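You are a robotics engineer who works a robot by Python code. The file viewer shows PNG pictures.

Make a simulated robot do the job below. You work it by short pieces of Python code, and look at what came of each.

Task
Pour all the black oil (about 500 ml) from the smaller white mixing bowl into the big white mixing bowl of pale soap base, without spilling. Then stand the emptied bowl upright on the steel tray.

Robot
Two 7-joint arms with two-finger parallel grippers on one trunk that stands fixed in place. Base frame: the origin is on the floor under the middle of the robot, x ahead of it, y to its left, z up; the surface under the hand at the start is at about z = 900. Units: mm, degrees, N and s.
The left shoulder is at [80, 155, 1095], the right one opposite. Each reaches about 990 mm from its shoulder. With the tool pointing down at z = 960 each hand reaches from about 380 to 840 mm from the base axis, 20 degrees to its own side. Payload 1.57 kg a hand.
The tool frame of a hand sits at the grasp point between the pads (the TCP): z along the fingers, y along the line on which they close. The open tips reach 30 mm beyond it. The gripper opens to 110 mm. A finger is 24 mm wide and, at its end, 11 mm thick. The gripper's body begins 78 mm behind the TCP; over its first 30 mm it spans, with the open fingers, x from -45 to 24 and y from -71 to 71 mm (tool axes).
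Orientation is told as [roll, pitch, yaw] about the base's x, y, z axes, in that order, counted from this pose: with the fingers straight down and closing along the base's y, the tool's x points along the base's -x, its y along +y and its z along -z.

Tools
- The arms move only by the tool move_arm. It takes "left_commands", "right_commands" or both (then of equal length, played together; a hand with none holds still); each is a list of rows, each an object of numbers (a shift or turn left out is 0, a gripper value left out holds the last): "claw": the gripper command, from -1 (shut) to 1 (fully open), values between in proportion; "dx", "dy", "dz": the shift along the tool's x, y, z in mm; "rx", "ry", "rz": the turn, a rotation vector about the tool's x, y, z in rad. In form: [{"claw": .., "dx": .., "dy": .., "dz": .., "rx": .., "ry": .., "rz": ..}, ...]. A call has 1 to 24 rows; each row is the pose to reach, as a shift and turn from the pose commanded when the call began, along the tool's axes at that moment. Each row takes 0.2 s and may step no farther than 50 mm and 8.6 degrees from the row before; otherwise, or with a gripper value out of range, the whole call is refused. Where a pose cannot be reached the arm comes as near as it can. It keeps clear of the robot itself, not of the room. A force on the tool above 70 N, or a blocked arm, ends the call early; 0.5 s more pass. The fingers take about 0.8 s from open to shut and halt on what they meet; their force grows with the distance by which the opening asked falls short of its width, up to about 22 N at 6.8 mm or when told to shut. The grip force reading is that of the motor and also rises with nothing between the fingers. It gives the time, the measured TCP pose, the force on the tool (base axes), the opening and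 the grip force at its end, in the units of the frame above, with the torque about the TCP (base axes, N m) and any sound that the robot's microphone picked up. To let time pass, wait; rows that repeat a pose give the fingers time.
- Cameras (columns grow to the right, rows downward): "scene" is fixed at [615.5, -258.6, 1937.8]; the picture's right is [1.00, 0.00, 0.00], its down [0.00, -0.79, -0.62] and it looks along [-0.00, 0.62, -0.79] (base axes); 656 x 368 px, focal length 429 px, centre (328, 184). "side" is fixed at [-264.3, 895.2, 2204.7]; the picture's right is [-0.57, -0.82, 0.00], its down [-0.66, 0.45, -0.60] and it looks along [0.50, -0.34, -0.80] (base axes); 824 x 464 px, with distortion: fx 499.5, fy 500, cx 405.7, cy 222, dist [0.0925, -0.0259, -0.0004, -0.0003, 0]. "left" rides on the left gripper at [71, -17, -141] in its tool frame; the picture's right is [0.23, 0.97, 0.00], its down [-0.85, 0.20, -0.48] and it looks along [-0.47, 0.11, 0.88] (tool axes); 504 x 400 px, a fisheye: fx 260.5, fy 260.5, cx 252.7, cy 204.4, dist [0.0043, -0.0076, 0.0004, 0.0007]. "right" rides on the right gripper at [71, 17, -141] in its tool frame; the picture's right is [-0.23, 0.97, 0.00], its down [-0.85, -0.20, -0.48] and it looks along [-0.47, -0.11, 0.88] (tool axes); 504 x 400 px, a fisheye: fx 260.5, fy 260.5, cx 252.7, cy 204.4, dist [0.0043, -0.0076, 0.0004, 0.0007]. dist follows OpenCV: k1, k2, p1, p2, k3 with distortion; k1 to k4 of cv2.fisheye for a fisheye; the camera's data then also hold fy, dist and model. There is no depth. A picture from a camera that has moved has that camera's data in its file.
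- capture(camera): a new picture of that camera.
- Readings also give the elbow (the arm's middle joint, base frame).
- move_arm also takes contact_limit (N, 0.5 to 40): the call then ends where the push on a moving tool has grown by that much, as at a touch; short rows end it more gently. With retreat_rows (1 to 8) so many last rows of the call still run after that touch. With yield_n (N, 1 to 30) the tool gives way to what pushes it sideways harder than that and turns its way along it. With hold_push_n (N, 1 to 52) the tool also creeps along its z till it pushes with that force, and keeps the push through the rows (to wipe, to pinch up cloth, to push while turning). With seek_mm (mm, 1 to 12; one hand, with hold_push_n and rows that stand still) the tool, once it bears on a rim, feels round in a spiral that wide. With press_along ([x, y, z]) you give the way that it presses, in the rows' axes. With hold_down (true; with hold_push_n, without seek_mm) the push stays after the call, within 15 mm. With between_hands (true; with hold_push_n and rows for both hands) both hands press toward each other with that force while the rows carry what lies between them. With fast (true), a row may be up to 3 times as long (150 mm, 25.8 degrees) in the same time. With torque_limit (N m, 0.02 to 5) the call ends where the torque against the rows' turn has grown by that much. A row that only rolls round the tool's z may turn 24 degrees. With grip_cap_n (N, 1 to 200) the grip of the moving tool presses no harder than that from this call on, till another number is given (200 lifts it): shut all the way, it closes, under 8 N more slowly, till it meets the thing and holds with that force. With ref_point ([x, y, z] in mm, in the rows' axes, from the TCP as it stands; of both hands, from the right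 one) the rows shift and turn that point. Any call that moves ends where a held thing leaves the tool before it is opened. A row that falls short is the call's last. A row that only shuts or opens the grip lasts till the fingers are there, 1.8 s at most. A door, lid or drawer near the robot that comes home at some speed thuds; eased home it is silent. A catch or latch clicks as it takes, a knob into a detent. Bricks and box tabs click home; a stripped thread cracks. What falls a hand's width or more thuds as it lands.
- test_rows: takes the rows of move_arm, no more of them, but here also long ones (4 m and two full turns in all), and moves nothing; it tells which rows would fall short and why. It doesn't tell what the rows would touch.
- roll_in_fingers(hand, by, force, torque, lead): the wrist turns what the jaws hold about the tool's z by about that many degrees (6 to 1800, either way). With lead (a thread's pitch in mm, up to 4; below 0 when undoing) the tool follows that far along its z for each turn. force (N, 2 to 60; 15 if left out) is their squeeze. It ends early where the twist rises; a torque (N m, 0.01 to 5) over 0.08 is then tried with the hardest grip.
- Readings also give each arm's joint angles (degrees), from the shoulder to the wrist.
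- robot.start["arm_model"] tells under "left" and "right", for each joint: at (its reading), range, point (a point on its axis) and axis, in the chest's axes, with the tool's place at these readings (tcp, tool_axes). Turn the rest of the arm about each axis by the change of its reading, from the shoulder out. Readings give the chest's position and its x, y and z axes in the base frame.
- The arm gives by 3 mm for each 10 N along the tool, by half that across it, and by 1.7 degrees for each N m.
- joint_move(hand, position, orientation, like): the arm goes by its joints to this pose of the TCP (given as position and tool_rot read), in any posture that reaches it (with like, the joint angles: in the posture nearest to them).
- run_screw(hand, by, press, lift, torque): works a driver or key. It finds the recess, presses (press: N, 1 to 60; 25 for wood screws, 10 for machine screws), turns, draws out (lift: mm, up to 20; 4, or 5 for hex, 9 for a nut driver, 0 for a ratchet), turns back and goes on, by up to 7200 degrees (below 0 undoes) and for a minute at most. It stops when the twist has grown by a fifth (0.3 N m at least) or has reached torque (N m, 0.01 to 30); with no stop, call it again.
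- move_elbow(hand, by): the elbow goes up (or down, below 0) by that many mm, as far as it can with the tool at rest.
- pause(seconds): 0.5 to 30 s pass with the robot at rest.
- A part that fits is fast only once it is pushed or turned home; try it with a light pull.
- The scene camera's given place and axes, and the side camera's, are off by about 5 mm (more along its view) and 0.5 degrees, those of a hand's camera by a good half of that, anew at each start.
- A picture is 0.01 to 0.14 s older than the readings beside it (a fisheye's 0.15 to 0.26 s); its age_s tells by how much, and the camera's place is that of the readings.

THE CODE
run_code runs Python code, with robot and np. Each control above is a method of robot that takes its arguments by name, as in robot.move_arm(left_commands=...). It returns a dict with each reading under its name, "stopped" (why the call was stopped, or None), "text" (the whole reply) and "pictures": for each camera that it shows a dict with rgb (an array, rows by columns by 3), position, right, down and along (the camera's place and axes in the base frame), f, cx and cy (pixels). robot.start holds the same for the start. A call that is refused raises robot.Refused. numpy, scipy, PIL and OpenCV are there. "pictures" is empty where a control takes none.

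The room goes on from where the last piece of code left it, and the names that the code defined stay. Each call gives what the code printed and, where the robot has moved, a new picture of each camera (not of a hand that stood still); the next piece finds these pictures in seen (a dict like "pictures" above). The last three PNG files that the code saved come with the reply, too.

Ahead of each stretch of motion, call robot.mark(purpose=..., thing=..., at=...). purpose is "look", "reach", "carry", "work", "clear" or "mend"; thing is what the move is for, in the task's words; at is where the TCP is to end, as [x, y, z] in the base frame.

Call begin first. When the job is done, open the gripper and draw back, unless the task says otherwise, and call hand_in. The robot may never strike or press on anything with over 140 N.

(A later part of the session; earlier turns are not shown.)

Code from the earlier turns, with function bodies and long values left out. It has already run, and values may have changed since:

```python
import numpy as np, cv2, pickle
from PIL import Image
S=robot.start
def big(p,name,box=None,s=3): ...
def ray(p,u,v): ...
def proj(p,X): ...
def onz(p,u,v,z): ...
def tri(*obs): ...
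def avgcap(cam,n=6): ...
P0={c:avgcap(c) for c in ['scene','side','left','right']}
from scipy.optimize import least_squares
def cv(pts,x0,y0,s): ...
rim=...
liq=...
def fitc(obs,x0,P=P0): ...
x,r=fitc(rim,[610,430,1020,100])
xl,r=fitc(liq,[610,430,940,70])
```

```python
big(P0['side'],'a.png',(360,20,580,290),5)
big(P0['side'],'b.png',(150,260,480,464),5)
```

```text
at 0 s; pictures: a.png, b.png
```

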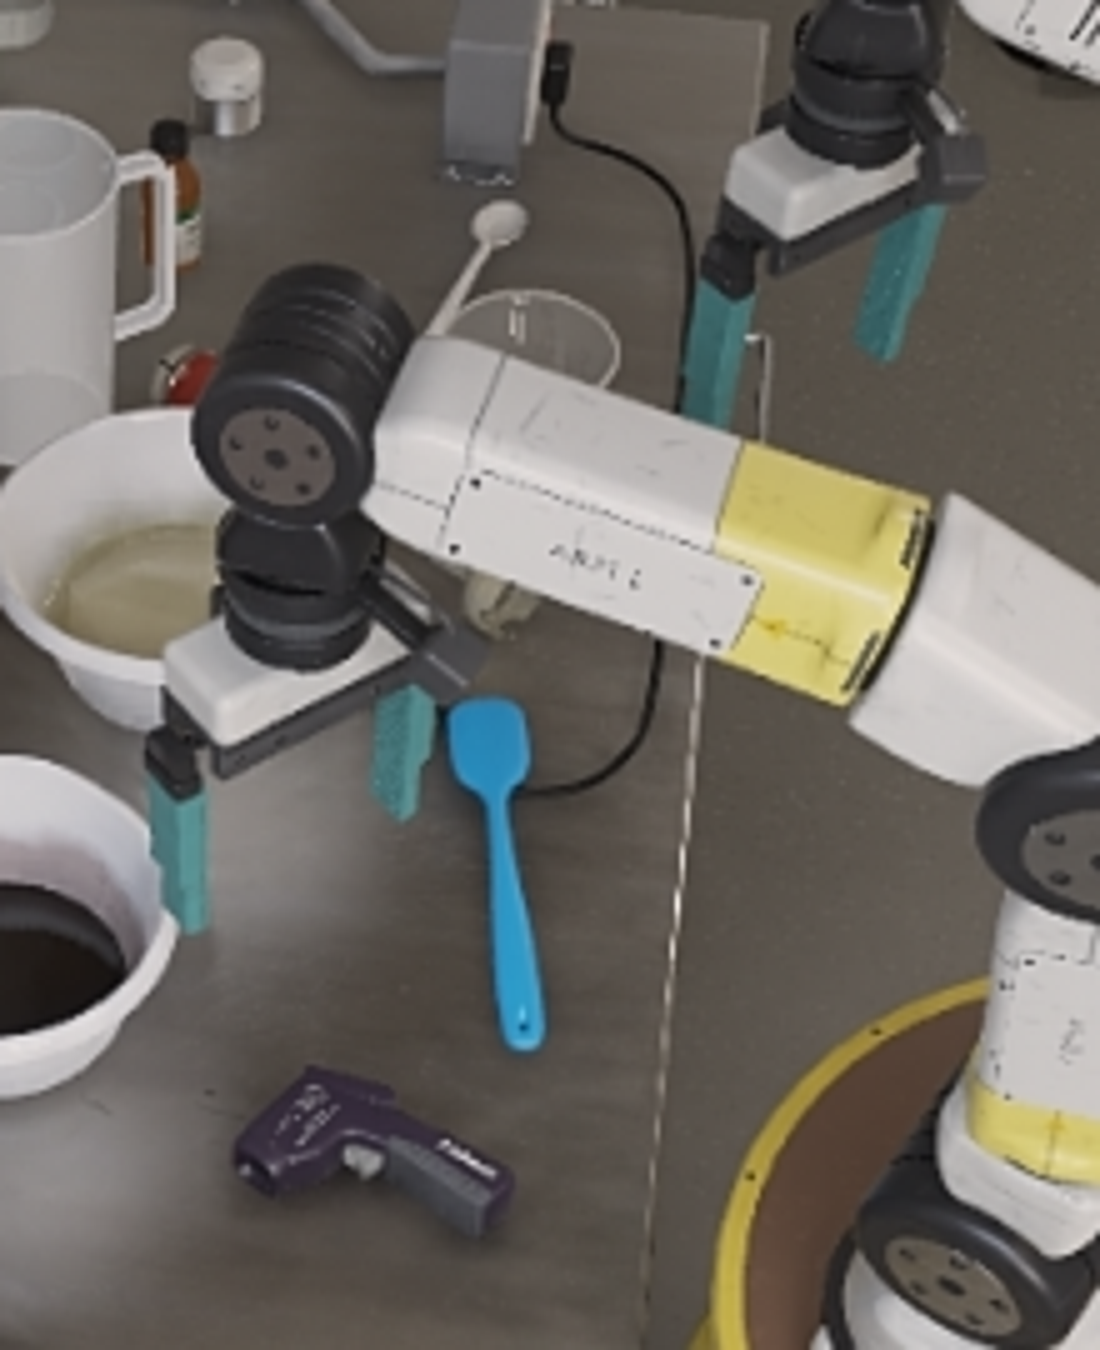

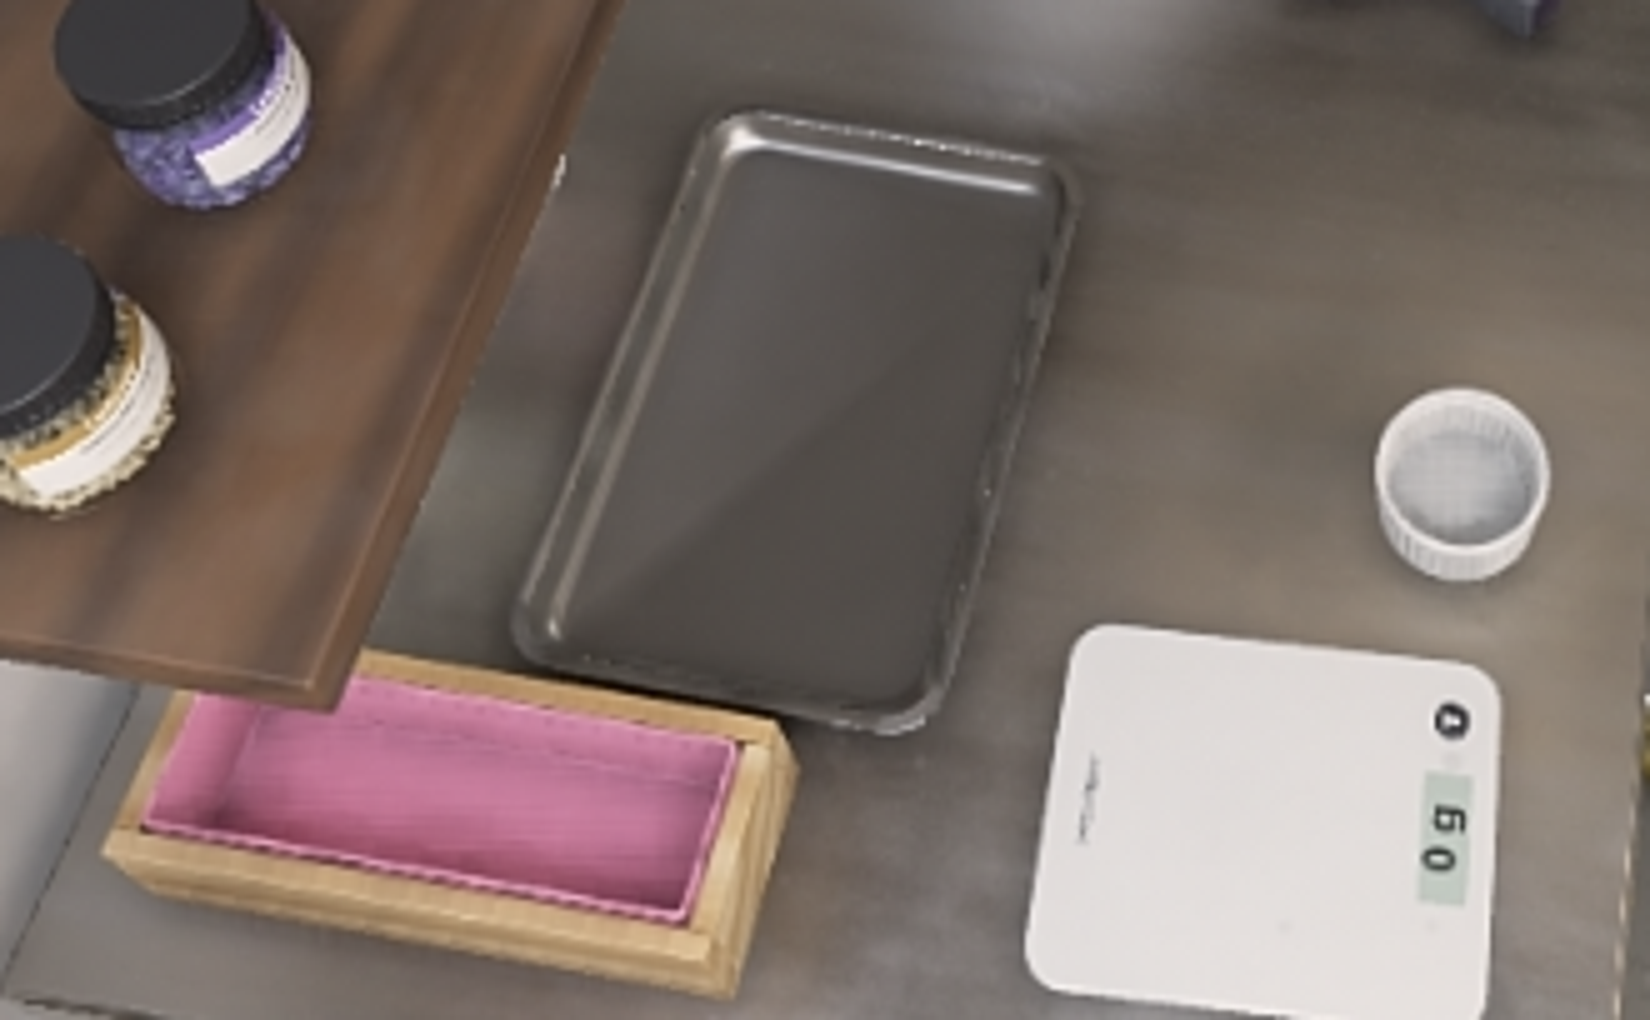

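```python
from scipy.spatial.transform import Rotation as Rot
L=lambda x,y:('left',x/3,y/3); Rr=lambda x,y:('right',x/5+200,y/5); Sc=lambda x,y:('scene',x/4+120,y/4)
Sa=lambda x,y:('side',x/5+360,y/5+20); Sb=lambda x,y:('side',x/5+150,y/5+260)
LM={'hole':[L(425,357),Rr(549,424),Sc(510,1176),Sa(523,1026)],
'spot':[L(654,496),Rr(932,533),('scene',283.3,231.3),('side',402,238.3)],
'sA':[L(246,185),Rr(75,248),Sc(243,1258),Sa(877,1030)],
'sB':[L(401,142),Rr(364,105),Sc(121,1106),Sa(751,1176)],
'm1':[L(1481,556),Sc(515,201),Sb(103,852)],
'm2':[L(1368,322),Sb(775,718)],
'm3':[L(1447,278),Sb(708,960)],
'm4':[L(1417,600),Sc(583,245)],
'shelf':[Sc(886,263),('side',230+418/4,80+68/4)],
'scr':[('left',160+652/8,170+112/8),('right',370+303/8,100+130/8),('side',310+70,160+81.2)],
'logo':[L(563,287),Rr(763,238),Sc(411,1004),Sa(468,1157)]}
for k,o in LM.items(): print(k,tri(*[(P0[c],u,v) for c,u,v in o]))
cams=['scene','side','left','right']
def corr(p,d):
    q=dict(p); R=Rot.from_rotvec(d[3:6]).as_matrix()
    q['position']=np.array(p['position'])+d[:3]
    for a in ['right','down','along']: q[a]=R@np.array(p[a])
    return q
keys=list(LM)
X0=np.concatenate([np.zeros(24)]+[tri(*[(P0[c],u,v) for c,u,v in LM[k]])[0] for k in keys]+[xl])
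def res(x):
    P={c:corr(P0[c],x[6*i:6*i+6]) for i,c in enumerate(cams)}
    r=[]
    for i,c in enumerate(cams):
        s=1 if i<2 else .6
        r+=list(x[6*i:6*i+3]/(4*s))+list(x[6*i+3:6*i+6]/np.radians(.4*s))
    for j,k in enumerate(keys):
        for c,u,v in LM[k]: r+=list((proj(P[c],x[24+3*j:27+3*j])[0]-[u,v])/0.5)
    l=x[-4:]
    for c,pts in liq.items():
        for u,v in pts:
            X=onz(P[c],u,v,l[2]); r.append((np.hypot(X[0]-l[0],X[1]-l[1])-l[3])/1.5)
    return np.array(r)
s=least_squares(res,X0,loss='soft_l1',x_scale='jac')
D={c:s.x[6*i:6*i+6] for i,c in enumerate(cams)}
for c in cams: print(c,D[c][:3].round(1),np.degrees(D[c][3:]).round(2))
for j,k in enumerate(keys): print(k,s.x[24+3*j:27+3*j].round(1))
print(s.x[-4:],np.round(s.fun[24:],1))
PC={c:corr(P0[c],D[c]) for c in cams}
x,r=fitc(rim,[610,430,1020,100],PC);print(x,r)
for c,pts in rim.items():
    X=np.array([onz(PC[c],u,v,x[2]) for u,v in pts])-[s.x[-4],s.x[-3],0]
    print(c,sorted([(int(np.degrees(np.arctan2(a[1],a[0]))),round(float(np.hypot(a[0],a[1])),1)) for a in X]))
```

```text
hole (array([412.53722756, 190.22174273, 912.42718878]), [2.900702130922616, 5.450059004700622, 2.616674342116307, 5.913973136416688])
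spot (array([490.9355254 , 382.68489906, 902.69513502]), [5.391505823295345, 5.519476545200653, 4.516791213475337, 5.048619784720691])
sA (array([281.5596543 ,  58.10452601, 996.68530809]), [12.199467139270514, 50.95535482142886, 42.60887248075971, 27.50535278066167])
sB (array([233.88935967, 170.69700907, 983.78530239]), [23.05970140066656, 50.25475254837073, 49.95368934474776, 18.818955002362433])
m1 (array([ 311.18725614, 1148.39748263,  976.15038146]), [7.533898629151664, 9.441959497767211, 2.313280779323384])
m2 (array([183.92156424, 874.21566789, 984.76641627]), [1.1467025605489076, 1.1467025605488737])
m3 (array([109.04250134, 947.38315506, 985.49332841]), [0.681667708951685, 0.6816677089516741])
m4 (array([ 379.69950917, 1080.74138235,  973.65408597]), [7.3243250919844005, 7.3243250919843845])
shelf (array([ 643.8966581 ,  473.63566446, 1400.18577996]), [5.554563169304351, 5.554563169304317])
scr (array([525.86257064, 447.14343137, 900.38525632]), [5.068710399279313, 6.011577545429896, 2.702729520839823])
logo (array([339.4905023 , 296.45604236, 942.05612701]), [3.9099354000977065, 5.182982786991146, 2.978165269948635, 4.9240715510677395])
scene [ 2.1 -5.1 12.9] [ 0.09 -0.32  0.28]
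side [ 0.8 -2.1 -2.1] [-0.15  0.13  0.11]
left [-0.9 -0.3 -0. ] [-0.44  0.16  0.01]
right [-0.1  4.5 -0.7] [ 0.41 -0.01 -0.4 ]
hole [411.5 191.  917.7]
spot [489.6 382.7 907.9]
sA [285.4  12.2 925.6]
sB [248.1 146.7 919.8]
m1 [ 308.3 1144.7  978.3]
m2 [181.9 869.6 982. ]
m3 [106.9 942.7 982.6]
m4 [ 378.  1084.   972.2]
shelf [ 641.9  475.8 1405.1]
scr [521.4 445.8 909.6]
logo [338.6 297.2 948.9]
[618.98132349 456.69455583 941.24146481  80.4034038 ] [ 5.000e-01  1.400e+00 -1.800e+00  2.500e+00 -1.800e+00 -2.000e+00
  1.000e+00  1.200e+00 -5.000e-01  5.000e-01 -2.000e-01  2.000e-01
 -5.000e-01 -3.000e-01 -2.000e-01  1.100e+00 -3.000e-01 -1.100e+00
  1.700e+00 -7.000e-01  2.000e-01  1.009e+02 -1.600e+00 -1.800e+00
  1.000e-01 -1.000e+00  9.000e-01 -2.500e+00  5.630e+01  6.440e+01
 -1.000e-01 -1.900e+00 -1.000e-01 -1.000e+00  2.000e-01 -3.000e-01
 -2.000e-01 -3.000e-01  1.000e-01  1.100e+00  9.000e-01  4.000e-01
 -1.000e-01 -6.000e-01 -4.000e-01 -2.000e-01  1.000e-01  1.000e-01
 -0.000e+00  2.000e-01  2.000e-01 -2.000e-01  2.000e-01  2.000e-01
 -2.000e-01 -6.000e-01  1.000e-01  1.000e-01 -6.000e-01 -4.000e-01
 -1.000e-01  6.000e-01 -1.000e+00  6.000e-01 -7.000e-01 -2.200e+00
  2.000e-01  7.000e-01  1.000e-01  1.000e+00 -1.000e+00  2.000e-01
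  4.000e-01 -9.000e-01 -2.000e-01  7.000e-01  6.000e-01 -7.000e-01
  0.000e+00 -6.000e-01 -1.400e+00  3.000e-01 -2.000e-01 -1.000e+00
  3.000e-01  5.000e-01 -5.000e-01 -1.000e-01 -0.000e+00  4.000e-01
  1.000e+00  1.000e-01 -1.000e+00  2.000e-01  1.000e+00 -0.000e+00
 -1.000e+00  1.300e+00]
[ 619.68052512  457.16241322 1023.27127822  109.57028514] [ 2.8  2.6  1.8  0.6  0.4  2.1  1.5  0.  -1.5 -2.4 -2.1  1.4  3.3  2.
 -0.3 -3.4 -2.2  1.5  7.   2.2 -2.5 -1.2 -1.8 -2.5  0.8  2.   1.6  0.9
  1.6  0.9  0.4 -1.6  0.9 -0.  -2.  -2.  -0.1  0.7 -1.   1.8  5.7  1.5
 -1.3 -0.2 -3.4 -1.8 -0.6 -1.4 -1.4 -0.9 -2.1 -2.3 -0.7  0.   0.4 -0.
 -0.5  0.8 -0.1 -0.3 -0. ]
scene [(-167, 110.8), (-144, 110.2), (-124, 108.8), (-106, 107.5), (-89, 106.7), (-69, 107.2), (-53, 111.0), (-37, 113.2), (-18, 112.1), (0, 110.0), (20, 106.9), (47, 108.2), (69, 111.7), (91, 112.8), (111, 112.4), (128, 111.3), (151, 109.8), (174, 109.4)]
side [(-170, 109.7), (-145, 109.1), (-92, 107.5), (-62, 110.4), (-37, 116.8), (-18, 112.3), (0, 107.8), (21, 109.2), (47, 108.6), (66, 107.8), (90, 110.9), (109, 111.8), (128, 111.1), (147, 110.1), (167, 110.6)]
right [(-162, 106.8), (-140, 106.7), (-121, 108.7), (-104, 109.7), (-85, 108.1), (-63, 111.2), (-42, 115.5), (-21, 111.5), (4, 109.0), (32, 110.2), (62, 106.9), (90, 108.2), (116, 109.1), (141, 107.9), (161, 107.6), (179, 108.9)]
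left [(-169, 107.9), (-151, 106.7), (-134, 106.4), (-114, 108.1), (-95, 109.1), (-73, 109.8), (68, 110.2), (88, 109.7), (111, 109.7), (133, 110.2), (152, 108.7), (172, 108.9)]
at 0 s; pictures: none, as the robot has not moved
```

```python
LM['sA']=[L(246,185),Rr(75,248),Sa(877,1030)]
LM['sB']=[L(401,142),Rr(364,105),Sc(243,1258),Sa(751,1176)]
def res2(x):
    r=list(res(x))
    for k in ['spot','scr']:
        j=keys.index(k); r.append((x[26+3*j]-900)/3)
    return np.array(r)
s=least_squares(res2,s.x,loss='soft_l1',x_scale='jac')
D={c:s.x[6*i:6*i+6] for i,c in enumerate(cams)}
for c in cams: print(c,D[c][:3].round(1),np.degrees(D[c][3:]).round(2))
for j,k in enumerate(keys): print(k,s.x[24+3*j:27+3*j].round(1))
np.set_printoptions(suppress=True,precision=2,linewidth=160)
print(s.x[-4:],np.round(s.fun[24:],1))
PC={c:corr(P0[c],D[c]) for c in cams}
x,r=fitc(rim,[610,430,1020,100],PC);print('rim',x)
brim={'scene':cv([(520,100),(400,118),(300,165),(200,250),(145,380),(145,520),(200,660),(300,780),(420,850),(560,885),(700,870),(850,800),(960,680),(1000,540),(975,420),(900,285),(790,180),(660,118)],340,215,8),
'side':cv([(500,122),(380,138),(260,195),(170,285),(135,380),(165,480),(250,565),(360,615),(460,632)],345,90,10)}
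xb,r=fitc(brim,[810,200,1030,130],PC);print('big',xb,r)
bl={'scene':cv([(490,310),(370,335),(270,420),(225,560),(260,690),(620,330),(740,410),(820,540),(825,660),(770,790)],340,215,8),
'side':cv([(520,347),(420,355),(330,390),(270,450),(240,510)],345,90,10)}
print('bigliq',fitc(bl,[810,200,950,100],PC))
for c,pts in {'scene':[Sc(497,366),Sc(733,543),Sc(525,692)],'side':[Sb(715,105),Sb(1085,160),Sb(930,735),Sb(505,655)],'left':[L(950,432),L(1288,250),L(1353,490),L(1068,640)]}.items():
    print(c,[onz(PC[c],u,v,920).round(0) for _,u,v in pts])
print('shelf',[onz(PC['side'],u,v,1400).round(0) for u,v in [(334.5,97),(215,396),(28,367)]],onz(PC['scene'],*Sc(1240,45)[1:],1400))
print('wall',[onz(PC['scene'],*Sc(u,v)[1:],900).round(0) for u,v in [(840,425),(1350,770)]])
print('red',tri((PC['scene'],*Sc(787,362)[1:]),(PC['left'],1195/3,762/3)))
print('green',tri((PC['scene'],*Sc(676,165)[1:]),(PC['left'],1388/3,798/3)))
print('pitcher',tri((PC['scene'],561,281),(PC['side'],361.5,55)))
def overlay(p,curves,name,box,s):
    im=Image.fromarray(np.asarray(p['rgb']).astype(np.uint8)).crop(box); im=np.array(im.resize((im.width*s,im.height*s),Image.BICUBIC))
    for C,col in curves:
        for u,v in proj(p,C): cv2.circle(im,(int((u-box[0])*s),int((v-box[1])*s)),2,col,-1)
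    Image.fromarray(im).save(name)
def circ(cx,cy,z,r,n=72):
    a=np.linspace(0,2*np.pi,n,endpoint=False); return np.stack([cx+r*np.cos(a),cy+r*np.sin(a),np.full(n,z)],1)
cs=[(circ(*x),(255,0,0)),(circ(*s.x[-4:]),(0,255,0)),(circ(x[0],x[1],900,70),(0,0,255)),(circ(x[0],x[1],x[2]-12,116),(255,255,0))]
overlay(PC['right'],cs,'a.png',(370,100,490,220),8)
overlay(PC['scene'],cs,'b.png',(275,145,385,240),10)
overlay(PC['left'],cs,'c.png',(160,170,320,290),8)
```

```text
scene [ 0.5 -4.7  6.8] [ 0.11 -0.06 -0.12]
side [-1.  -0.4 -0.3] [ 0.09  0.17 -0.17]
left [-0.9 -0.8 -5.8] [-0.22  0.23 -0.15]
right [ 1.1  3.5 -0.5] [0.1  0.   0.17]
hole [409.9 191.4 910.2]
spot [488.5 383.7 901.3]
sA [284.4   2.4 901.6]
sB [247.2 142.  898.5]
m1 [ 310.9 1150.6  972. ]
m2 [182.2 874.1 975.1]
m3 [106.9 948.  975.9]
m4 [ 380.5 1092.3  963.4]
shelf [ 642.8  474.3 1400.2]
scr [521.  446.9 901.4]
logo [337.  297.8 941.1]
[617.97 457.51 935.37  80.63] [ 0.1  1.   0.1  0.2 -0.5  0.1  0.6  0.6 -0.5  0.1  0.6 -0.1  0.   0.5 -0.3  0.7  0.2 -0.6 -0.2  0.2 -0.5 -0.4  0.4  0.1 -0.3  0.1 -0.2 -0.1 -0.  -0.3 -0.4
 -0.5 -0.1 -0.4 -0.2 -0.2  0.1  1.2  1.   0.4 -0.1 -0.4 -0.3 -0.2  0.1  0.1 -0.   0.1  0.  -0.   0.   0.  -0.1 -1.2 -0.1  0.4 -0.7 -0.2 -0.3 -0.2  0.7  0.3
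  0.   0.4  0.1  0.3 -0.2  0.8 -1.1  0.2 -0.  -1.3 -0.4  0.5  0.5 -0.7  0.2 -0.8 -1.6  0.3  0.1 -0.7  0.5  0.7 -0.2  0.2  0.3  0.5  0.9  0.1 -1.1  0.2  1.
 -0.1 -1.3  0.9  0.4  0.5]
rim [ 618.68  457.79 1018.16  109.7 ]
big [ 807.22  190.56 1032.71  124.08] [ 0.3 -0.8 -2.1 -0.4 -1.1 -0.8  0.   1.9  1.5  0.7 -2.1 -3.5 -1.5  1.  -0.4 -0.3  1.4  1.8  2.4  1.8 -1.5 -2.1  0.4  0.   0.3  0.9  0.8]
bigliq (array([808.24, 190.15, 958.06,  92.77]), array([-0.9, -0.1, -0.3,  0.5,  0.1,  0.4, -0.3, -0.4, -1.7,  0.5, -0.6,  0.5,  1.4, -0.3,  1.1]))
scene [array([308., 971., 920.]), array([532., 746., 920.]), array([377., 584., 920.])]
side [array([536., 739., 920.]), array([380., 581., 920.]), array([152., 815., 920.]), array([310., 970., 920.])]
left [array([382., 587., 920.]), array([152., 816., 920.]), array([315., 981., 920.]), array([526., 748., 920.])]
shelf [array([ 643.,  474., 1400.]), array([ 120.,  990., 1400.]), array([ 336., 1208., 1400.])] [ 855.72  684.52 1400.  ]
wall [array([622., 914., 900.]), array([1011.,  525.,  900.])]
red (array([ 576.32,  878.43, 1000.32]), [1.0845884688424912, 1.084588468842432])
green (array([ 488.74,  949.75, 1144.38]), [0.8503658535309703, 0.8503658535306986])
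pitcher (array([1103.27,  131.78, 1117.04]), [1.3288031180697204, 1.3288031180696507])
at 0 s; pictures: a.png, b.png, c.png
```

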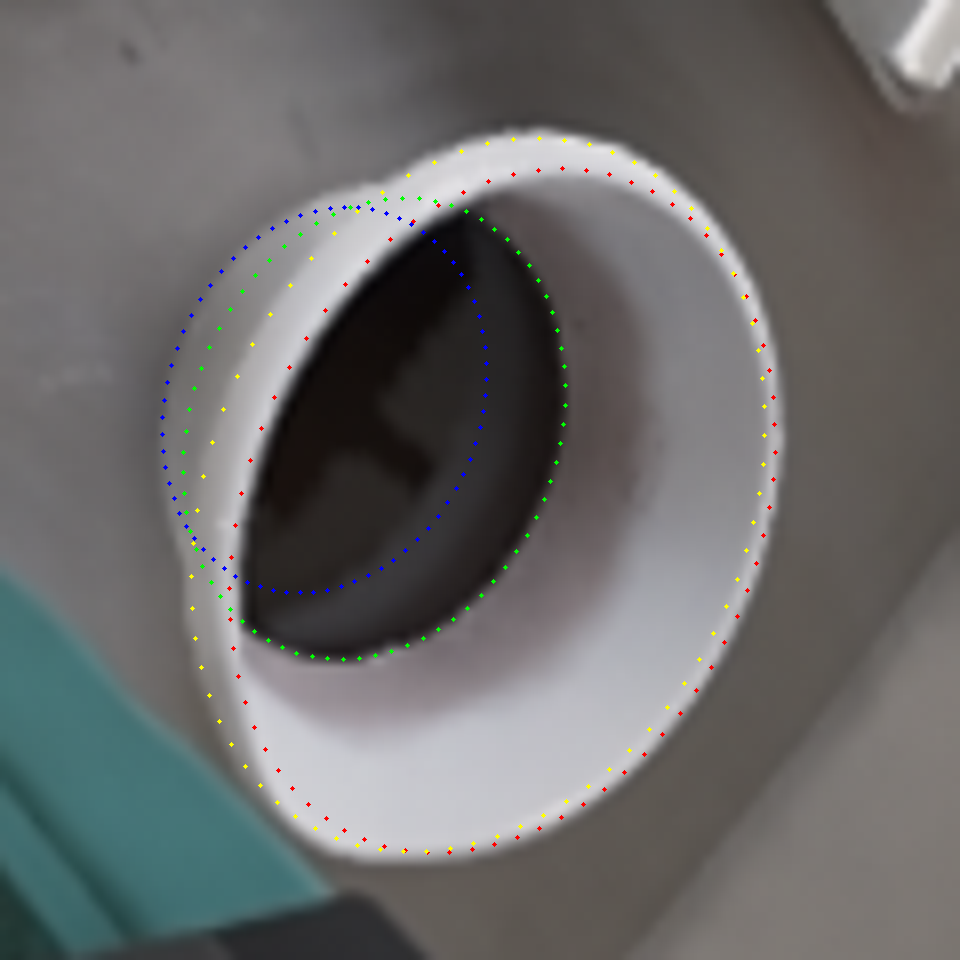

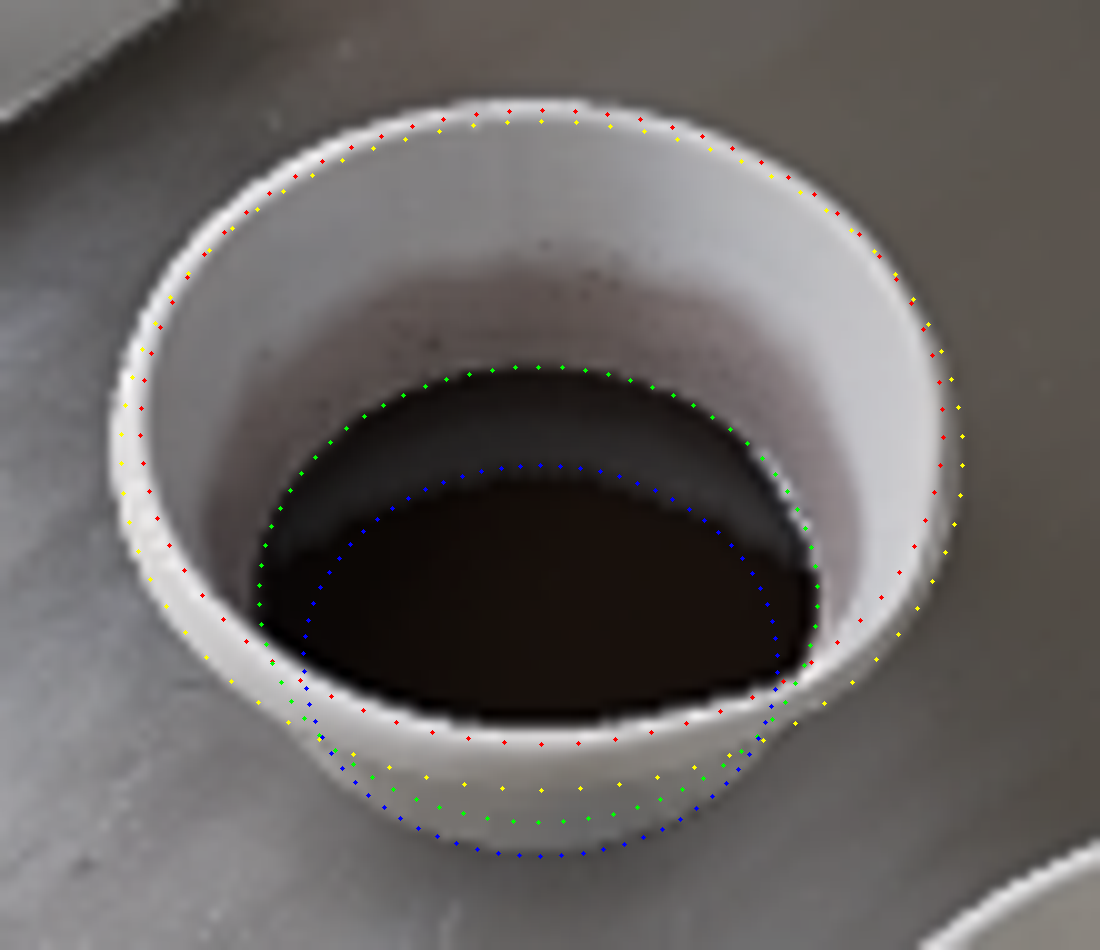

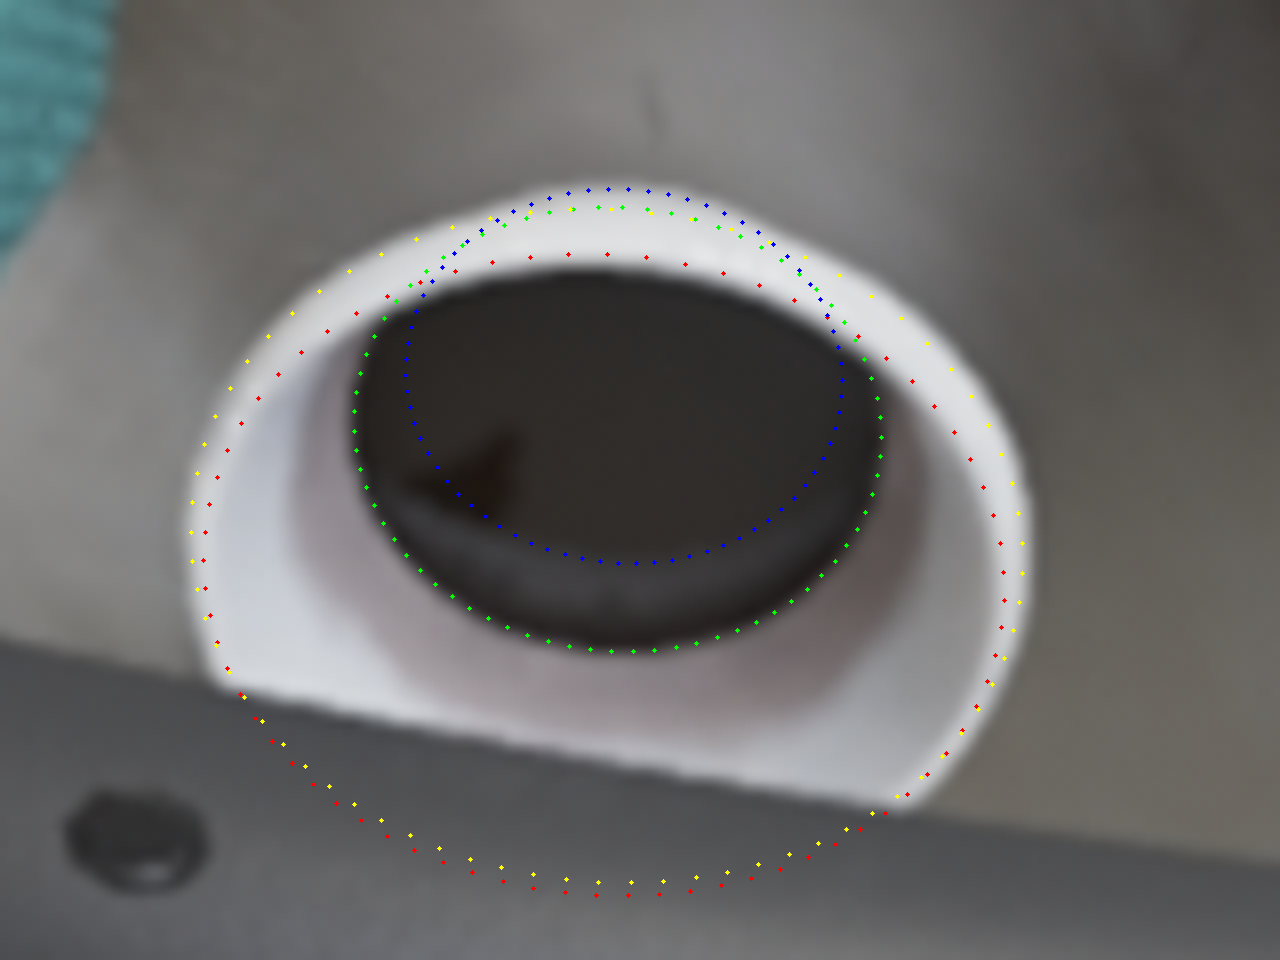

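```python
from scipy.optimize import linprog
CS=np.array([618.4,457.6,900.]); CB=np.array([807.6,190.4,900.]); CT=np.array([343.5,778.,900.])
def rin(h):
    r=80.6+(h-35)*0.318
    return np.where(h<22,r-18+np.sqrt(np.clip(18**2-(22-h)**2,0,None)),r)
g=np.mgrid[-110:110:2.,-110:110:2.,4:118:2.].reshape(3,-1).T+1
g=g[np.hypot(g[:,0],g[:,1])<rin(g[:,2])]
print('cap',len(g)*8e-3,'at35',(g[:,2]<35.4).sum()*8e-3)
def oil(th):
    t=np.radians(th); up=np.array([-np.sin(t),0,np.cos(t)]); z=g@up
    n=min(int(500/8e-3),(z<np.array([114,0,117])@up).sum())
    if n==0: return 0,np.zeros(3)
    return n*8e-3,g[np.argsort(z)[:n]].mean(0)
OIL={th:oil(th) for th in [0,15,30,40,45,50,55,60,65,70,90,110]}
print({k:round(v[0]) for k,v in OIL.items()})
def margin(phi,th,mu=.7,mb=.25,Ld=60,w=10,wo=4):
    a=np.radians(17.5);p=np.radians(phi);rad=np.array([np.cos(p),np.sin(p),0]);tan=np.array([-np.sin(p),np.cos(p),0])
    dn=-rad*np.sin(a)-np.array([0,0,np.cos(a)]); no=rad*np.cos(a)-np.array([0,0,np.sin(a)])
    top=rad*107+[0,0,117]
    C=[(top+tan*s*w+dn*d,no) for s in(-1,1) for d in(0,3)]+[(top+tan*s*wo+dn*d+no*o,-no) for s in(-1,1) for d,o in((8,10),(Ld,3))]
    t=np.radians(th); gv=-np.array([-np.sin(t),0,np.cos(t)])*9.81
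    v,c=OIL[th]; F=gv*(mb+v*.92e-3); M=np.cross(np.array([0,0,55])-top,gv*mb)+np.cross(c-top,gv*v*.92e-3)
    cols=[]
    for P,n in C:
        for k in range(12):
            f=n+mu*(np.cos(k*np.pi/6)*tan+np.sin(k*np.pi/6)*dn); cols.append(np.r_[f,np.cross(P-top,f),1])
    A=np.array(cols+[np.r_[F,M,0]]).T
    r=linprog(np.r_[np.zeros(len(cols)),-1],A_eq=A,b_eq=np.r_[np.zeros(6),44])
    return -r.fun if r.success else 0
for mu in(.5,1.0):
  for phi in[90,110,125,140,160,180]:
    print(mu,phi,np.array([margin(phi,th,mu) for th in OIL]),np.array([margin(phi,th,mu,wo=10) for th in [40,45,50]]))
```

```text
cap 2838.752 at35 549.92
{0: 500, 15: 500, 30: 500, 40: 500, 45: 347, 50: 216, 55: 120, 60: 50, 65: 9, 70: 0, 90: 0, 110: 0}
0.5 90 [ 1.92  1.84  1.13  0.86  0.82  0.71  0.   -0.    0.    0.    0.   -0.  ] [1.2  1.24 1.2 ]
0.5 110 [ 1.92  1.95  1.2   0.92  0.85 -0.   -0.    0.   -0.    0.    0.    0.  ] [1.27 1.28 1.16]
0.5 125 [ 1.92  2.03  1.36  1.1   1.02  0.81 -0.   -0.    0.    0.    0.   -0.  ] [1.45 1.49 1.34]
0.5 140 [1.92 2.04 1.67 1.4  1.52 1.19 0.   0.   0.   0.   0.   0.  ] [1.8  2.08 1.9 ]
0.5 160 [ 1.92  2.05  2.35  2.4   2.92  3.62  2.48  0.   -0.   -0.   -0.   -0.  ] [2.73 3.62 4.43]
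0.5 180 [ 1.92  2.06  2.36  2.74  3.95  5.92  7.84 10.28 -0.   -0.    0.    0.  ] [2.74 3.95 5.92]
1.0 90 [1.97 1.91 1.28 1.08 1.26 1.38 1.09 0.97 0.89 0.77 0.48 0.38] [1.36 1.59 1.92]
1.0 110 [1.97 2.   1.37 1.15 1.34 1.23 0.97 0.86 0.78 0.68 0.44 0.35] [1.44 1.69 2.03]
1.0 125 [1.97 2.07 1.53 1.3  1.54 1.47 1.07 0.91 0.81 0.7  0.44 0.35] [1.61 1.91 2.31]
1.0 140 [1.96 2.09 1.82 1.6  1.92 2.33 1.45 1.13 0.95 0.81 0.48 0.37] [1.96 2.35 2.89]
1.0 160 [1.96 2.1  2.41 2.53 3.17 4.11 5.16 2.42 1.63 1.23 0.6  0.43] [2.8  3.77 4.86]
1.0 180 [ 1.96  2.11  2.42  2.82  4.07  6.38 10.74 20.2   4.19  2.11  0.73  0.48] [2.82 4.07 6.38]
at 0 s; pictures: none, as the robot has not moved
```

```python
CH=np.array(S['chest position']); CA=np.array(S['chest axes']).T
def fk(h,q):
    m=S['arm_model'][h]; R=np.eye(3); t=np.zeros(3); pts=[]
    for i in range(7):
        p=np.array(m['point'][i]); a=np.array(m['axis'][i]); a/=np.linalg.norm(a)
        pts.append(CH+CA@(R@p+t))
        Ri=Rot.from_rotvec(a*np.radians(q[i]-m['at'][i])).as_matrix()
        t=R@(p-Ri@p)+t; R=R@Ri
    return CH+CA@(R@np.array(m['tcp'])+t), CA@R@np.array(m['tool_axes']).T, np.array(pts)
def ik(h,p,R,q0,w=0.05):
    rg=np.array(S['arm_model'][h]['range']); q0=np.clip(q0,rg[:,0]+1,rg[:,1]-1)
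    def f(q):
        a,b,_=fk(h,q); return np.r_[a-p,300*Rot.from_matrix(b@R.T).as_rotvec(),w*(q-q0)]
    s=least_squares(f,q0,bounds=(rg[:,0],rg[:,1])); return s.x,np.linalg.norm(s.fun[:6])
R0=np.diag([-1.,1,-1])
def Rof(rpy): return Rot.from_euler('xyz',rpy,degrees=True).as_matrix()@R0
Rz=lambda a:Rot.from_euler('z',a,degrees=True).as_matrix()
Ry=lambda a:Rot.from_euler('y',a,degrees=True).as_matrix()
Rx=lambda a:Rot.from_euler('x',a,degrees=True).as_matrix()
SP=-37.; LIP=np.array([116,0,117.])
def grasp_b(phi,al,sgn,depth=32):
    p=np.radians(-phi);a=np.radians(al);rad=np.array([np.cos(p),np.sin(p),0]);tan=np.array([-np.sin(p),np.cos(p),0])
    z=-rad*np.sin(a)-np.array([0,0,np.cos(a)]); x=-tan*sgn
    return rad*112+[0,0,117]+z*depth, np.stack([x,np.cross(z,x),z],1)
def tool(bp,bR,G): return bp+bR@G[0], bR@G[1]
def pourpose(lip,psi,th):
    bR=Rz(psi)@Ry(th); return np.array(lip)-bR@LIP,bR
def rows_from(p0,Rr0,poses,claw=None):
    out=[]
    for i,(p,R) in enumerate(poses):
        d=Rr0.T@(p-p0); r=Rot.from_matrix(Rr0.T@R).as_rotvec()
        row=dict(dx=float(d[0]),dy=float(d[1]),dz=float(d[2]),rx=float(r[0]),ry=float(r[1]),rz=float(r[2]))
        if claw is not None: row['claw']=float(claw[i] if np.ndim(claw) else claw)
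        out.append(row)
    return out
pL=np.array(S['left_position']);RL=Rof(S['left_tool_rot'])
for phi,psi in[(140,-85),(150,-90)]:
  for sgn in(1,-1):
    G=grasp_b(phi,23,sgn)
    pv=Rz(psi)[:,0]
    gp,gR=tool(CS,Rz(SP),G)
    poses=[(gp-gR[:,2]*100,gR),(gp,gR),(gp+[0,0,140],gR)]
    for th,back,z in[(20,60,1150),(40,40,1110),(55,35,1085),(70,25,1065),(90,20,1060),(105,20,1060)]:
        poses.append(tool(*pourpose(np.r_[(CB-back*pv)[:2],z],psi,th),G))
    q=np.array(S['left_joint angles']); print(phi,psi,sgn)
    prev=(pL,RL)
    for p,R in poses:
        for f in(.33,.66,1):
            q,e=ik('left',prev[0]+(p-prev[0])*f,Rot.from_rotvec(f*Rot.from_matrix(R@prev[1].T).as_rotvec()).as_matrix()@prev[1],q)
        prev=(p,R); P=fk('left',q)[2]
        print(p.round(0),q.round(0),round(e,1),P[3].round(0),P[5].round(0))
    print(robot.test_rows(left_commands=rows_from(pL,RL,poses))['text'])
```

```text
140 -85 1
[ 480.  450. 1080.] [  23.    6.  -18.  114.   15.   38. -139.] 0.1 [ 144.  255. 1471.] [ 385.  445. 1303.]
[519. 452. 988.] [  27.   18.  -13.  115.   25.   26. -148.] 0.0 [ 213.  289. 1441.] [ 424.  448. 1211.]
[ 519.  452. 1128.] [  21.    7.  -17.  104.   11.   46. -132.] 0.0 [ 156.  256. 1468.] [ 424.  448. 1351.]
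[ 722.  435. 1188.] [  16.   40.   -9.   42.    0.   81. -161.] 0.1 [ 348.  283. 1354.] [ 662.  421. 1423.]
[ 726.  390. 1211.] [  -0.   35.  -18.   54.  -18.   72. -151.] 0.0 [ 336.  213. 1390.] [ 673.  297. 1429.]
[ 729.  354. 1226.] [ -12.   35.  -24.   59.  -33.   71. -142.] 0.0 [ 334.  164. 1397.] [ 681.  207. 1414.]
[ 734.  303. 1236.] [ -23.   39.  -29.   62.  -45.   74. -134.] 0.0 [ 339.  110. 1389.] [ 689.  113. 1380.]
[ 740.  234. 1252.] [ -34.   48.  -36.   61.  -57.   81. -128.] 0.0 [ 352.   41. 1358.] [ 698.    6. 1325.]
[ 744.  184. 1253.] [ -38.   56.  -39.   60.  -65.   86. -127.] 0.0 [ 362.   -4. 1321.] [ 704.  -56. 1266.]
left hand would fall short: row 8, 9 (row 8: the arm would meet the other arm; short by 35.0 mm and 12.0 degrees; another posture of the arm reaches the last pose)
140 -85 -1
[ 480.  450. 1080.] [ 20.   6. -21. 114.  15.  38.  40.] 0.0 [ 145.  254. 1471.] [ 385.  445. 1303.]
[519. 452. 988.] [ 25.  18. -16. 115.  26.  26.  31.] 0.0 [ 216.  286. 1441.] [ 424.  447. 1211.]
[ 519.  452. 1128.] [ 18.   7. -20. 104.  12.  46.  48.] 0.0 [ 158.  254. 1469.] [ 424.  447. 1351.]
[ 722.  435. 1188.] [ 15.  40. -12.  42.   2.  81.  18.] 0.1 [ 349.  280. 1355.] [ 662.  421. 1423.]
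[ 726.  390. 1211.] [ -2.  35. -20.  54. -16.  72.  28.] 0.0 [ 337.  209. 1390.] [ 673.  297. 1429.]
[ 729.  354. 1226.] [-14.  36. -27.  59. -31.  70.  37.] 0.0 [ 335.  158. 1396.] [ 681.  207. 1413.]
[ 734.  303. 1236.] [-25.  40. -33.  62. -43.  73.  45.] 0.0 [ 339.  103. 1388.] [ 689.  113. 1380.]
[ 740.  234. 1252.] [-35.  48. -39.  61. -55.  80.  51.] 0.0 [ 351.   35. 1355.] [ 698.    6. 1325.]
[ 744.  184. 1253.] [-40.  56. -43.  60. -62.  85.  52.] 0.0 [ 361.  -11. 1317.] [ 704.  -56. 1266.]
left hand would fall short: row 8, 9 (row 8: the arm would meet the other arm; short by 35.0 mm and 10.0 degrees; another posture of the arm reaches the last pose)
150 -90 1
[ 481.  474. 1080.] [  29.    9.  -17.  108.   21.   44. -156.] 0.1 [ 161.  271. 1463.] [ 387.  486. 1303.]
[520. 470. 988.] [  31.   20.  -13.  110.   29.   33. -163.] 0.0 [ 220.  304. 1432.] [ 425.  481. 1211.]
[ 520.  470. 1128.] [  25.   10.  -16.   99.   17.   51. -148.] 0.0 [ 171.  269. 1462.] [ 425.  481. 1351.]
[ 758.  450. 1191.] [  24.   55.   27.   13.  -29.   97. -172.] 22.7 [ 400.  306. 1269.] [ 686.  440. 1420.]
[ 758.  404. 1217.] [  11.   58.   29.    5.  -54.  100. -172.] 3.2 [ 427.  234. 1265.] [ 714.  324. 1443.]
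[ 758.  365. 1234.] [   3.   61.   39.    2.  -82.  100. -172.] 18.7 [ 438.  173. 1259.] [ 732.  233. 1439.]
[ 758.  312. 1245.] [  -6.   64.   31.    2.  -90.  101. -169.] 32.3 [ 444.  121. 1243.] [ 748.  131. 1415.]
[ 758.  240. 1262.] [ -15.   70.   20.    2. -100.  102. -167.] 38.7 [ 445.   60. 1210.] [ 757.    9. 1361.]
[ 758.  187. 1263.] [ -20.   76.   12.    2. -108.  103. -165.] 40.6 [ 444.   26. 1174.] [ 759.  -63. 1299.]
left hand would fall short: row 4, 5, 9 (row 4: joint 7 at its end (1 is at the shoulder); short by 31.0 mm and 7.0 degrees; another posture of the arm reaches the last pose)
150 -90 -1
[ 481.  474. 1080.] [ 23.   9. -24. 108.  23.  45.  22.] 0.0 [ 165.  267. 1463.] [ 387.  486. 1303.]
[520. 470. 988.] [ 26.  20. -19. 110.  32.  34.  14.] 0.0 [ 228.  296. 1432.] [ 425.  481. 1211.]
[ 520.  470. 1128.] [ 19.  10. -23.  99.  19.  51.  31.] 0.0 [ 175.  264. 1462.] [ 425.  481. 1351.]
[ 758.  450. 1191.] [ 19.  55. -15.  12.  10.  97.   3.] 22.6 [ 401.  305. 1268.] [ 686.  440. 1420.]
[ 758.  404. 1217.] [ 10.  59. -25.   2.  -2. 100.   6.] 2.0 [ 427.  256. 1252.] [ 713.  324. 1443.]
[ 758.  365. 1234.] [  1.  61. -33.   2. -10.  99.   7.] 18.8 [ 438.  210. 1251.] [ 732.  233. 1439.]
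[ 758.  312. 1245.] [ -7.  64. -42.   2. -18. 100.  10.] 32.3 [ 447.  158. 1240.] [ 748.  131. 1415.]
[ 758.  240. 1262.] [-16.  71. -53.   2. -28. 101.  13.] 38.8 [ 452.   97. 1214.] [ 757.    9. 1361.]
[ 758.  187. 1263.] [-21.  77. -60.   2. -35. 102.  14.] 40.6 [ 453.   62. 1184.] [ 759.  -63. 1298.]
left hand would fall short: row 4, 5 (row 4: the arm is stretched; short by 31.0 mm and 7.0 degrees; no clear posture reaches the last pose from here; it does with the tool turned by [14.0, -3.0, -4.0] degrees about the base axes)
at 0 s; pictures: scene, side
```

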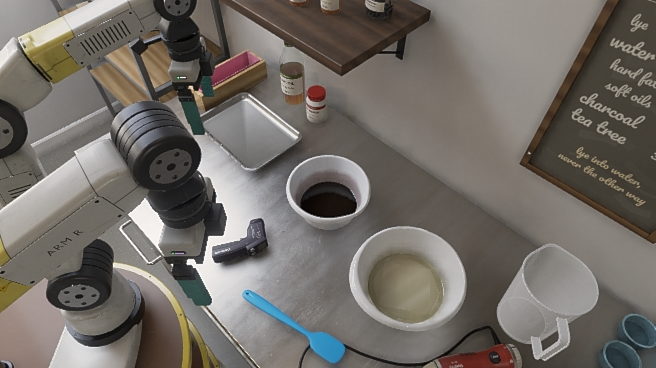

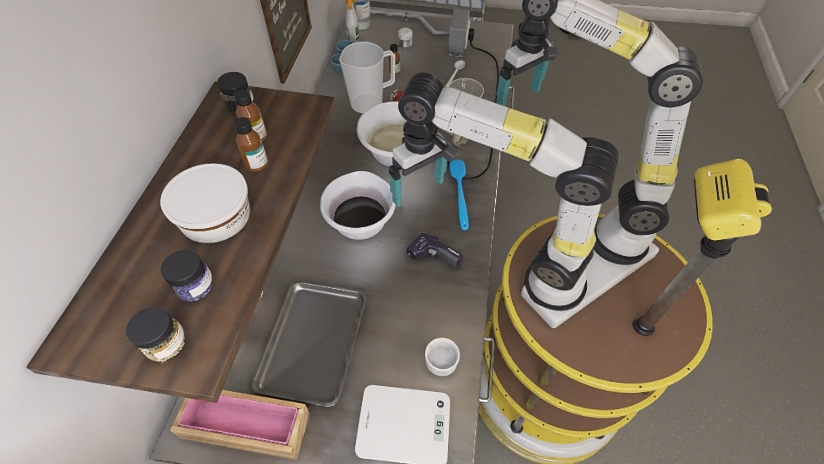

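```python
from scipy.interpolate import PchipInterpolator
G=grasp_b(140,23,1,36)
gp,gR=tool(CS,Rz(SP),G)
def shelf_d(P):
    P=np.atleast_2d(P); n=(P[:,0]+P[:,1])/2**.5; t=(P[:,0]-P[:,1])/2**.5
    d=np.stack([np.maximum(786-n,0),np.maximum(np.maximum(t-121,-616-t),0),np.maximum(np.maximum(1368-P[:,2],P[:,2]-1401),0)],1)
    return np.linalg.norm(d,axis=1).min()
BW=np.concatenate([circ(0,0,h,73+h*0.318,90) for h in np.arange(0,106,3.)]+[circ(0,0,h,r,90) for h,r in[(103,119),(118,116)]])
BR=np.concatenate([circ(CB[0],CB[1],z,r,180) for z,r in[(1034,122),(1034,128),(1031,137),(1022,146),(1020,117),(1000,110)]])
from scipy.spatial import cKDTree
BT=cKDTree(BR)
def clear(bp,bR): return BT.query(BW@bR.T+bp)[0].min()
lip0=CS+Rz(SP)@LIP
KF=np.array([[*(lip0+[0,0,55]),SP,0],[728,345,1122,-47,6],[765,275,1138,-64,20],[790,232,1120,-75,35],[791,229,1112,-76,40],[793,222,1088,-78,55],[795,214,1068,-80,70],[796,208,1062,-82,90],[796,205,1062,-83,105]])
q=ik('left',gp,gR,np.array([27,18,-13,115,25,26,-148.]))[0]
sp=PchipInterpolator(np.arange(len(KF)),KF)
for u in np.arange(0,len(KF)-.9,.5):
    k=sp(u); bp,bR=pourpose(k[:3],k[3],k[4]); p,R=tool(bp,bR,G); q,e=ik('left',p,R,q); P=fk('left',q)[2]
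    arm=np.concatenate([np.linspace(P[3],P[5],15),np.linspace(P[5],p,15),[p+R@[71,-17,-141]]])
    print(k.round(0),p.round(0),q.round(0),round(e,1),'shelf',round(shelf_d(arm)),'bowl',round(clear(bp,bR)))
pR=np.array(S['right_position']);RR=Rof(S['right_tool_rot'])
pR1=np.array([450,-280,1330.]); RR1=Rz(45)@Ry(-32)@R0
print(ik('right',pR1,RR1,np.array(S['right_joint angles'])))
def camat(h,p,R):
    p0=np.array(S[h+'_position']);Q=R@Rof(S[h+'_tool_rot']).T; c=dict(PC[h]); c['position']=p+Q@(c['position']-p0)
    for a in['right','down','along']: c[a]=Q@c[a]
    return c
print(proj(camat('right',pR1,RR1),[[796,205,1062],[807,190,960],[790,270,1200]]))
print(robot.test_rows(left_commands=rows_from(pL,RL,[(gp-gR[:,2]*105,gR)]),right_commands=rows_from(pR,RR,[(pR1,RR1)]))['text'])
```

```text
[ 711.  388. 1072.  -37.    0.] [ 521.  452. 1039.] [  24.   13.  -16.  111.   18.   33. -141.] 0.0 shelf 199 bowl 72
[ 717.  369. 1102.  -41.    2.] [ 531.  449. 1077.] [  21.   12.  -16.  106.   13.   40. -137.] 0.0 shelf 171 bowl 79
[ 728.  345. 1122.  -47.    6.] [ 550.  444. 1109.] [  18.   13.  -16.   99.    7.   48. -136.] 0.0 shelf 145 bowl 69
[ 746.  310. 1133.  -55.   12.] [ 584.  434. 1141.] [  14.   16.  -15.   89.    1.   56. -137.] 0.0 shelf 96 bowl 51
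[ 765.  275. 1138.  -64.   20.] [ 625.  419. 1172.] [  10.   21.  -15.   77.   -6.   64. -138.] 0.0 shelf 51 bowl 36
[ 781.  248. 1130.  -71.   28.] [ 661.  401. 1192.] [   4.   26.  -15.   68.  -13.   70. -140.] 0.0 shelf 48 bowl 26
[ 790.  232. 1120.  -75.   35.] [ 684.  385. 1202.] [   0.   29.  -16.   64.  -19.   72. -140.] 0.0 shelf 87 bowl 21
[ 791.  230. 1116.  -76.   38.] [ 687.  381. 1206.] [  -1.   30.  -16.   63.  -21.   72. -139.] 0.0 shelf 99 bowl 22
[ 791.  229. 1112.  -76.   40.] [ 689.  376. 1209.] [  -3.   30.  -17.   63.  -23.   73. -139.] 0.0 shelf 110 bowl 23
[ 792.  226. 1101.  -77.   47.] [ 695.  363. 1217.] [  -7.   31.  -19.   62.  -29.   74. -136.] 0.0 shelf 142 bowl 26
[ 793.  222. 1088.  -78.   55.] [ 703.  343. 1225.] [ -13.   34.  -21.   62.  -36.   76. -134.] 0.0 shelf 186 bowl 29
[ 794.  218. 1076.  -79.   62.] [ 710.  322. 1230.] [ -17.   36.  -23.   62.  -42.   77. -131.] 0.0 shelf 214 bowl 30
[ 795.  214. 1068.  -80.   70.] [ 716.  298. 1236.] [ -22.   39.  -25.   62.  -48.   79. -129.] 0.0 shelf 229 bowl 35
[ 796.  211. 1064.  -81.   80.] [ 723.  266. 1246.] [ -27.   43.  -28.   61.  -54.   83. -128.] 0.0 shelf 252 bowl 48
[ 796.  208. 1062.  -82.   90.] [ 729.  232. 1253.] [ -31.   47.  -30.   61.  -60.   86. -127.] 0.0 shelf 279 bowl 60
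[ 796.  206. 1062.  -83.   98.] [ 733.  204. 1256.] [ -34.   51.  -32.   60.  -64.   88. -126.] 0.0 shelf 303 bowl 62
[ 796.  205. 1062.  -83.  105.] [ 736.  180. 1255.] [ -37.   55.  -34.   59.  -68.   91. -126.] 0.0 shelf 325 bowl 64
(array([-74.18, -37.56, -52.24,  93.48, -24.27,  83.44, -28.46]), np.float64(0.061486244402457965))
[[308.61 212.1 ]
 [296.04 185.39]
 [334.14 254.89]]
every row is in reach
at 0 s; pictures: scene, side
```

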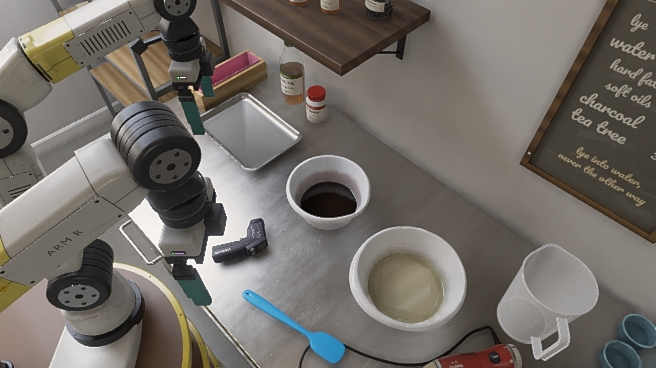

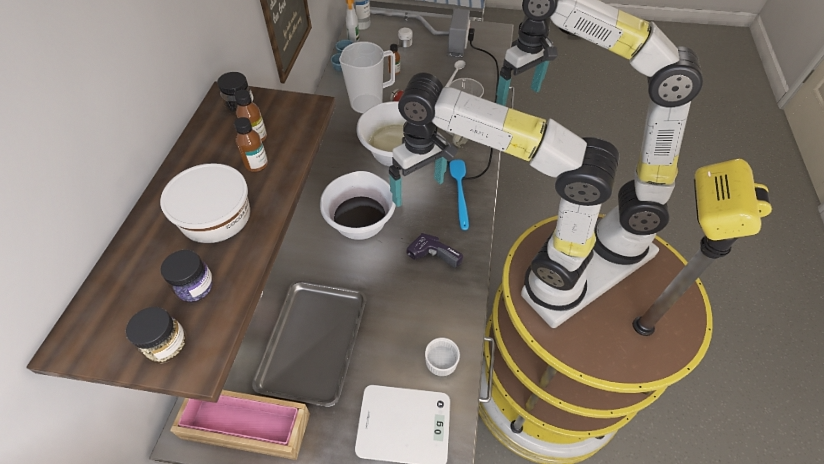

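```python
def slerp(Ra,Rb,f): return Rot.from_rotvec(f*Rot.from_matrix(Rb@Ra.T).as_rotvec()).as_matrix()@Ra
sm=lambda u:u*u*(3-2*u)
def line(a,b,n): return [(a[0]+(b[0]-a[0])*sm(i/n),slerp(a[1],b[1],sm(i/n))) for i in range(1,n+1)]
pre=(gp-gR[:,2]*100,gR)
pR1=np.array([500,-290,1320.]); RR1=Rz(45)@Ry(-32)@R0
robot.mark(purpose='reach',thing='smaller white mixing bowl',at=[float(v) for v in gp])
n=18
r=robot.move_arm(left_commands=rows_from(pL,RL,line((pL,RL),pre,n),claw=[max(-0.05,1-1.05*i/10) for i in range(1,n+1)]),right_commands=rows_from(pR,RR,line((pR,RR),(pR1,RR1),n)))
cmd=pre
print(r['text'],pre[0],Rot.from_matrix(gR@R0.T).as_euler('xyz',degrees=True))
```

```text
time: 4.7
left_position: [480.8, 450.0, 1078.3]
left_tool_rot: [23.1, 0.0, -86.7]
left_force: [0.0, 1.4, -0.8]
left_moment: [0.01, -0.01, 0.04]
left_gripper_width: 52.1
left_grasp_force: 0.1
left_joint angles: [17.6, 5.5, -23.7, 114.2, 16.2, 37.5, -140.2]
left_elbow: [143.0, 253.6, 1471.6]
right_position: [499.4, -291.5, 1321.3]
right_tool_rot: [0.1, -32.1, 44.9]
right_force: [-0.3, 0.0, -0.1]
right_moment: [0.02, 0.02, -0.01]
right_gripper_width: 110.1
right_grasp_force: 0.0
right_joint angles: [-17.6, -4.1, -39.9, 87.9, 19.0, 79.9, -70.2]
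right_elbow: [90.8, -240.5, 1481.8]
left joints allow a turn about the tool's z of: [30.0, -350.0]
right joints allow a turn about the tool's z of: [240.0, -100.0]
chest position: [82.5, 0.3, 1095.0]
chest axes: [[1.0, 0.0, -0.0022], [0.0, 1.0, -0.0002], [0.0022, 0.0002, 1.0]] [ 481.58  450.43 1075.91] [ 23.   0. -87.]
at 5 s; pictures: scene, right, left, side
```

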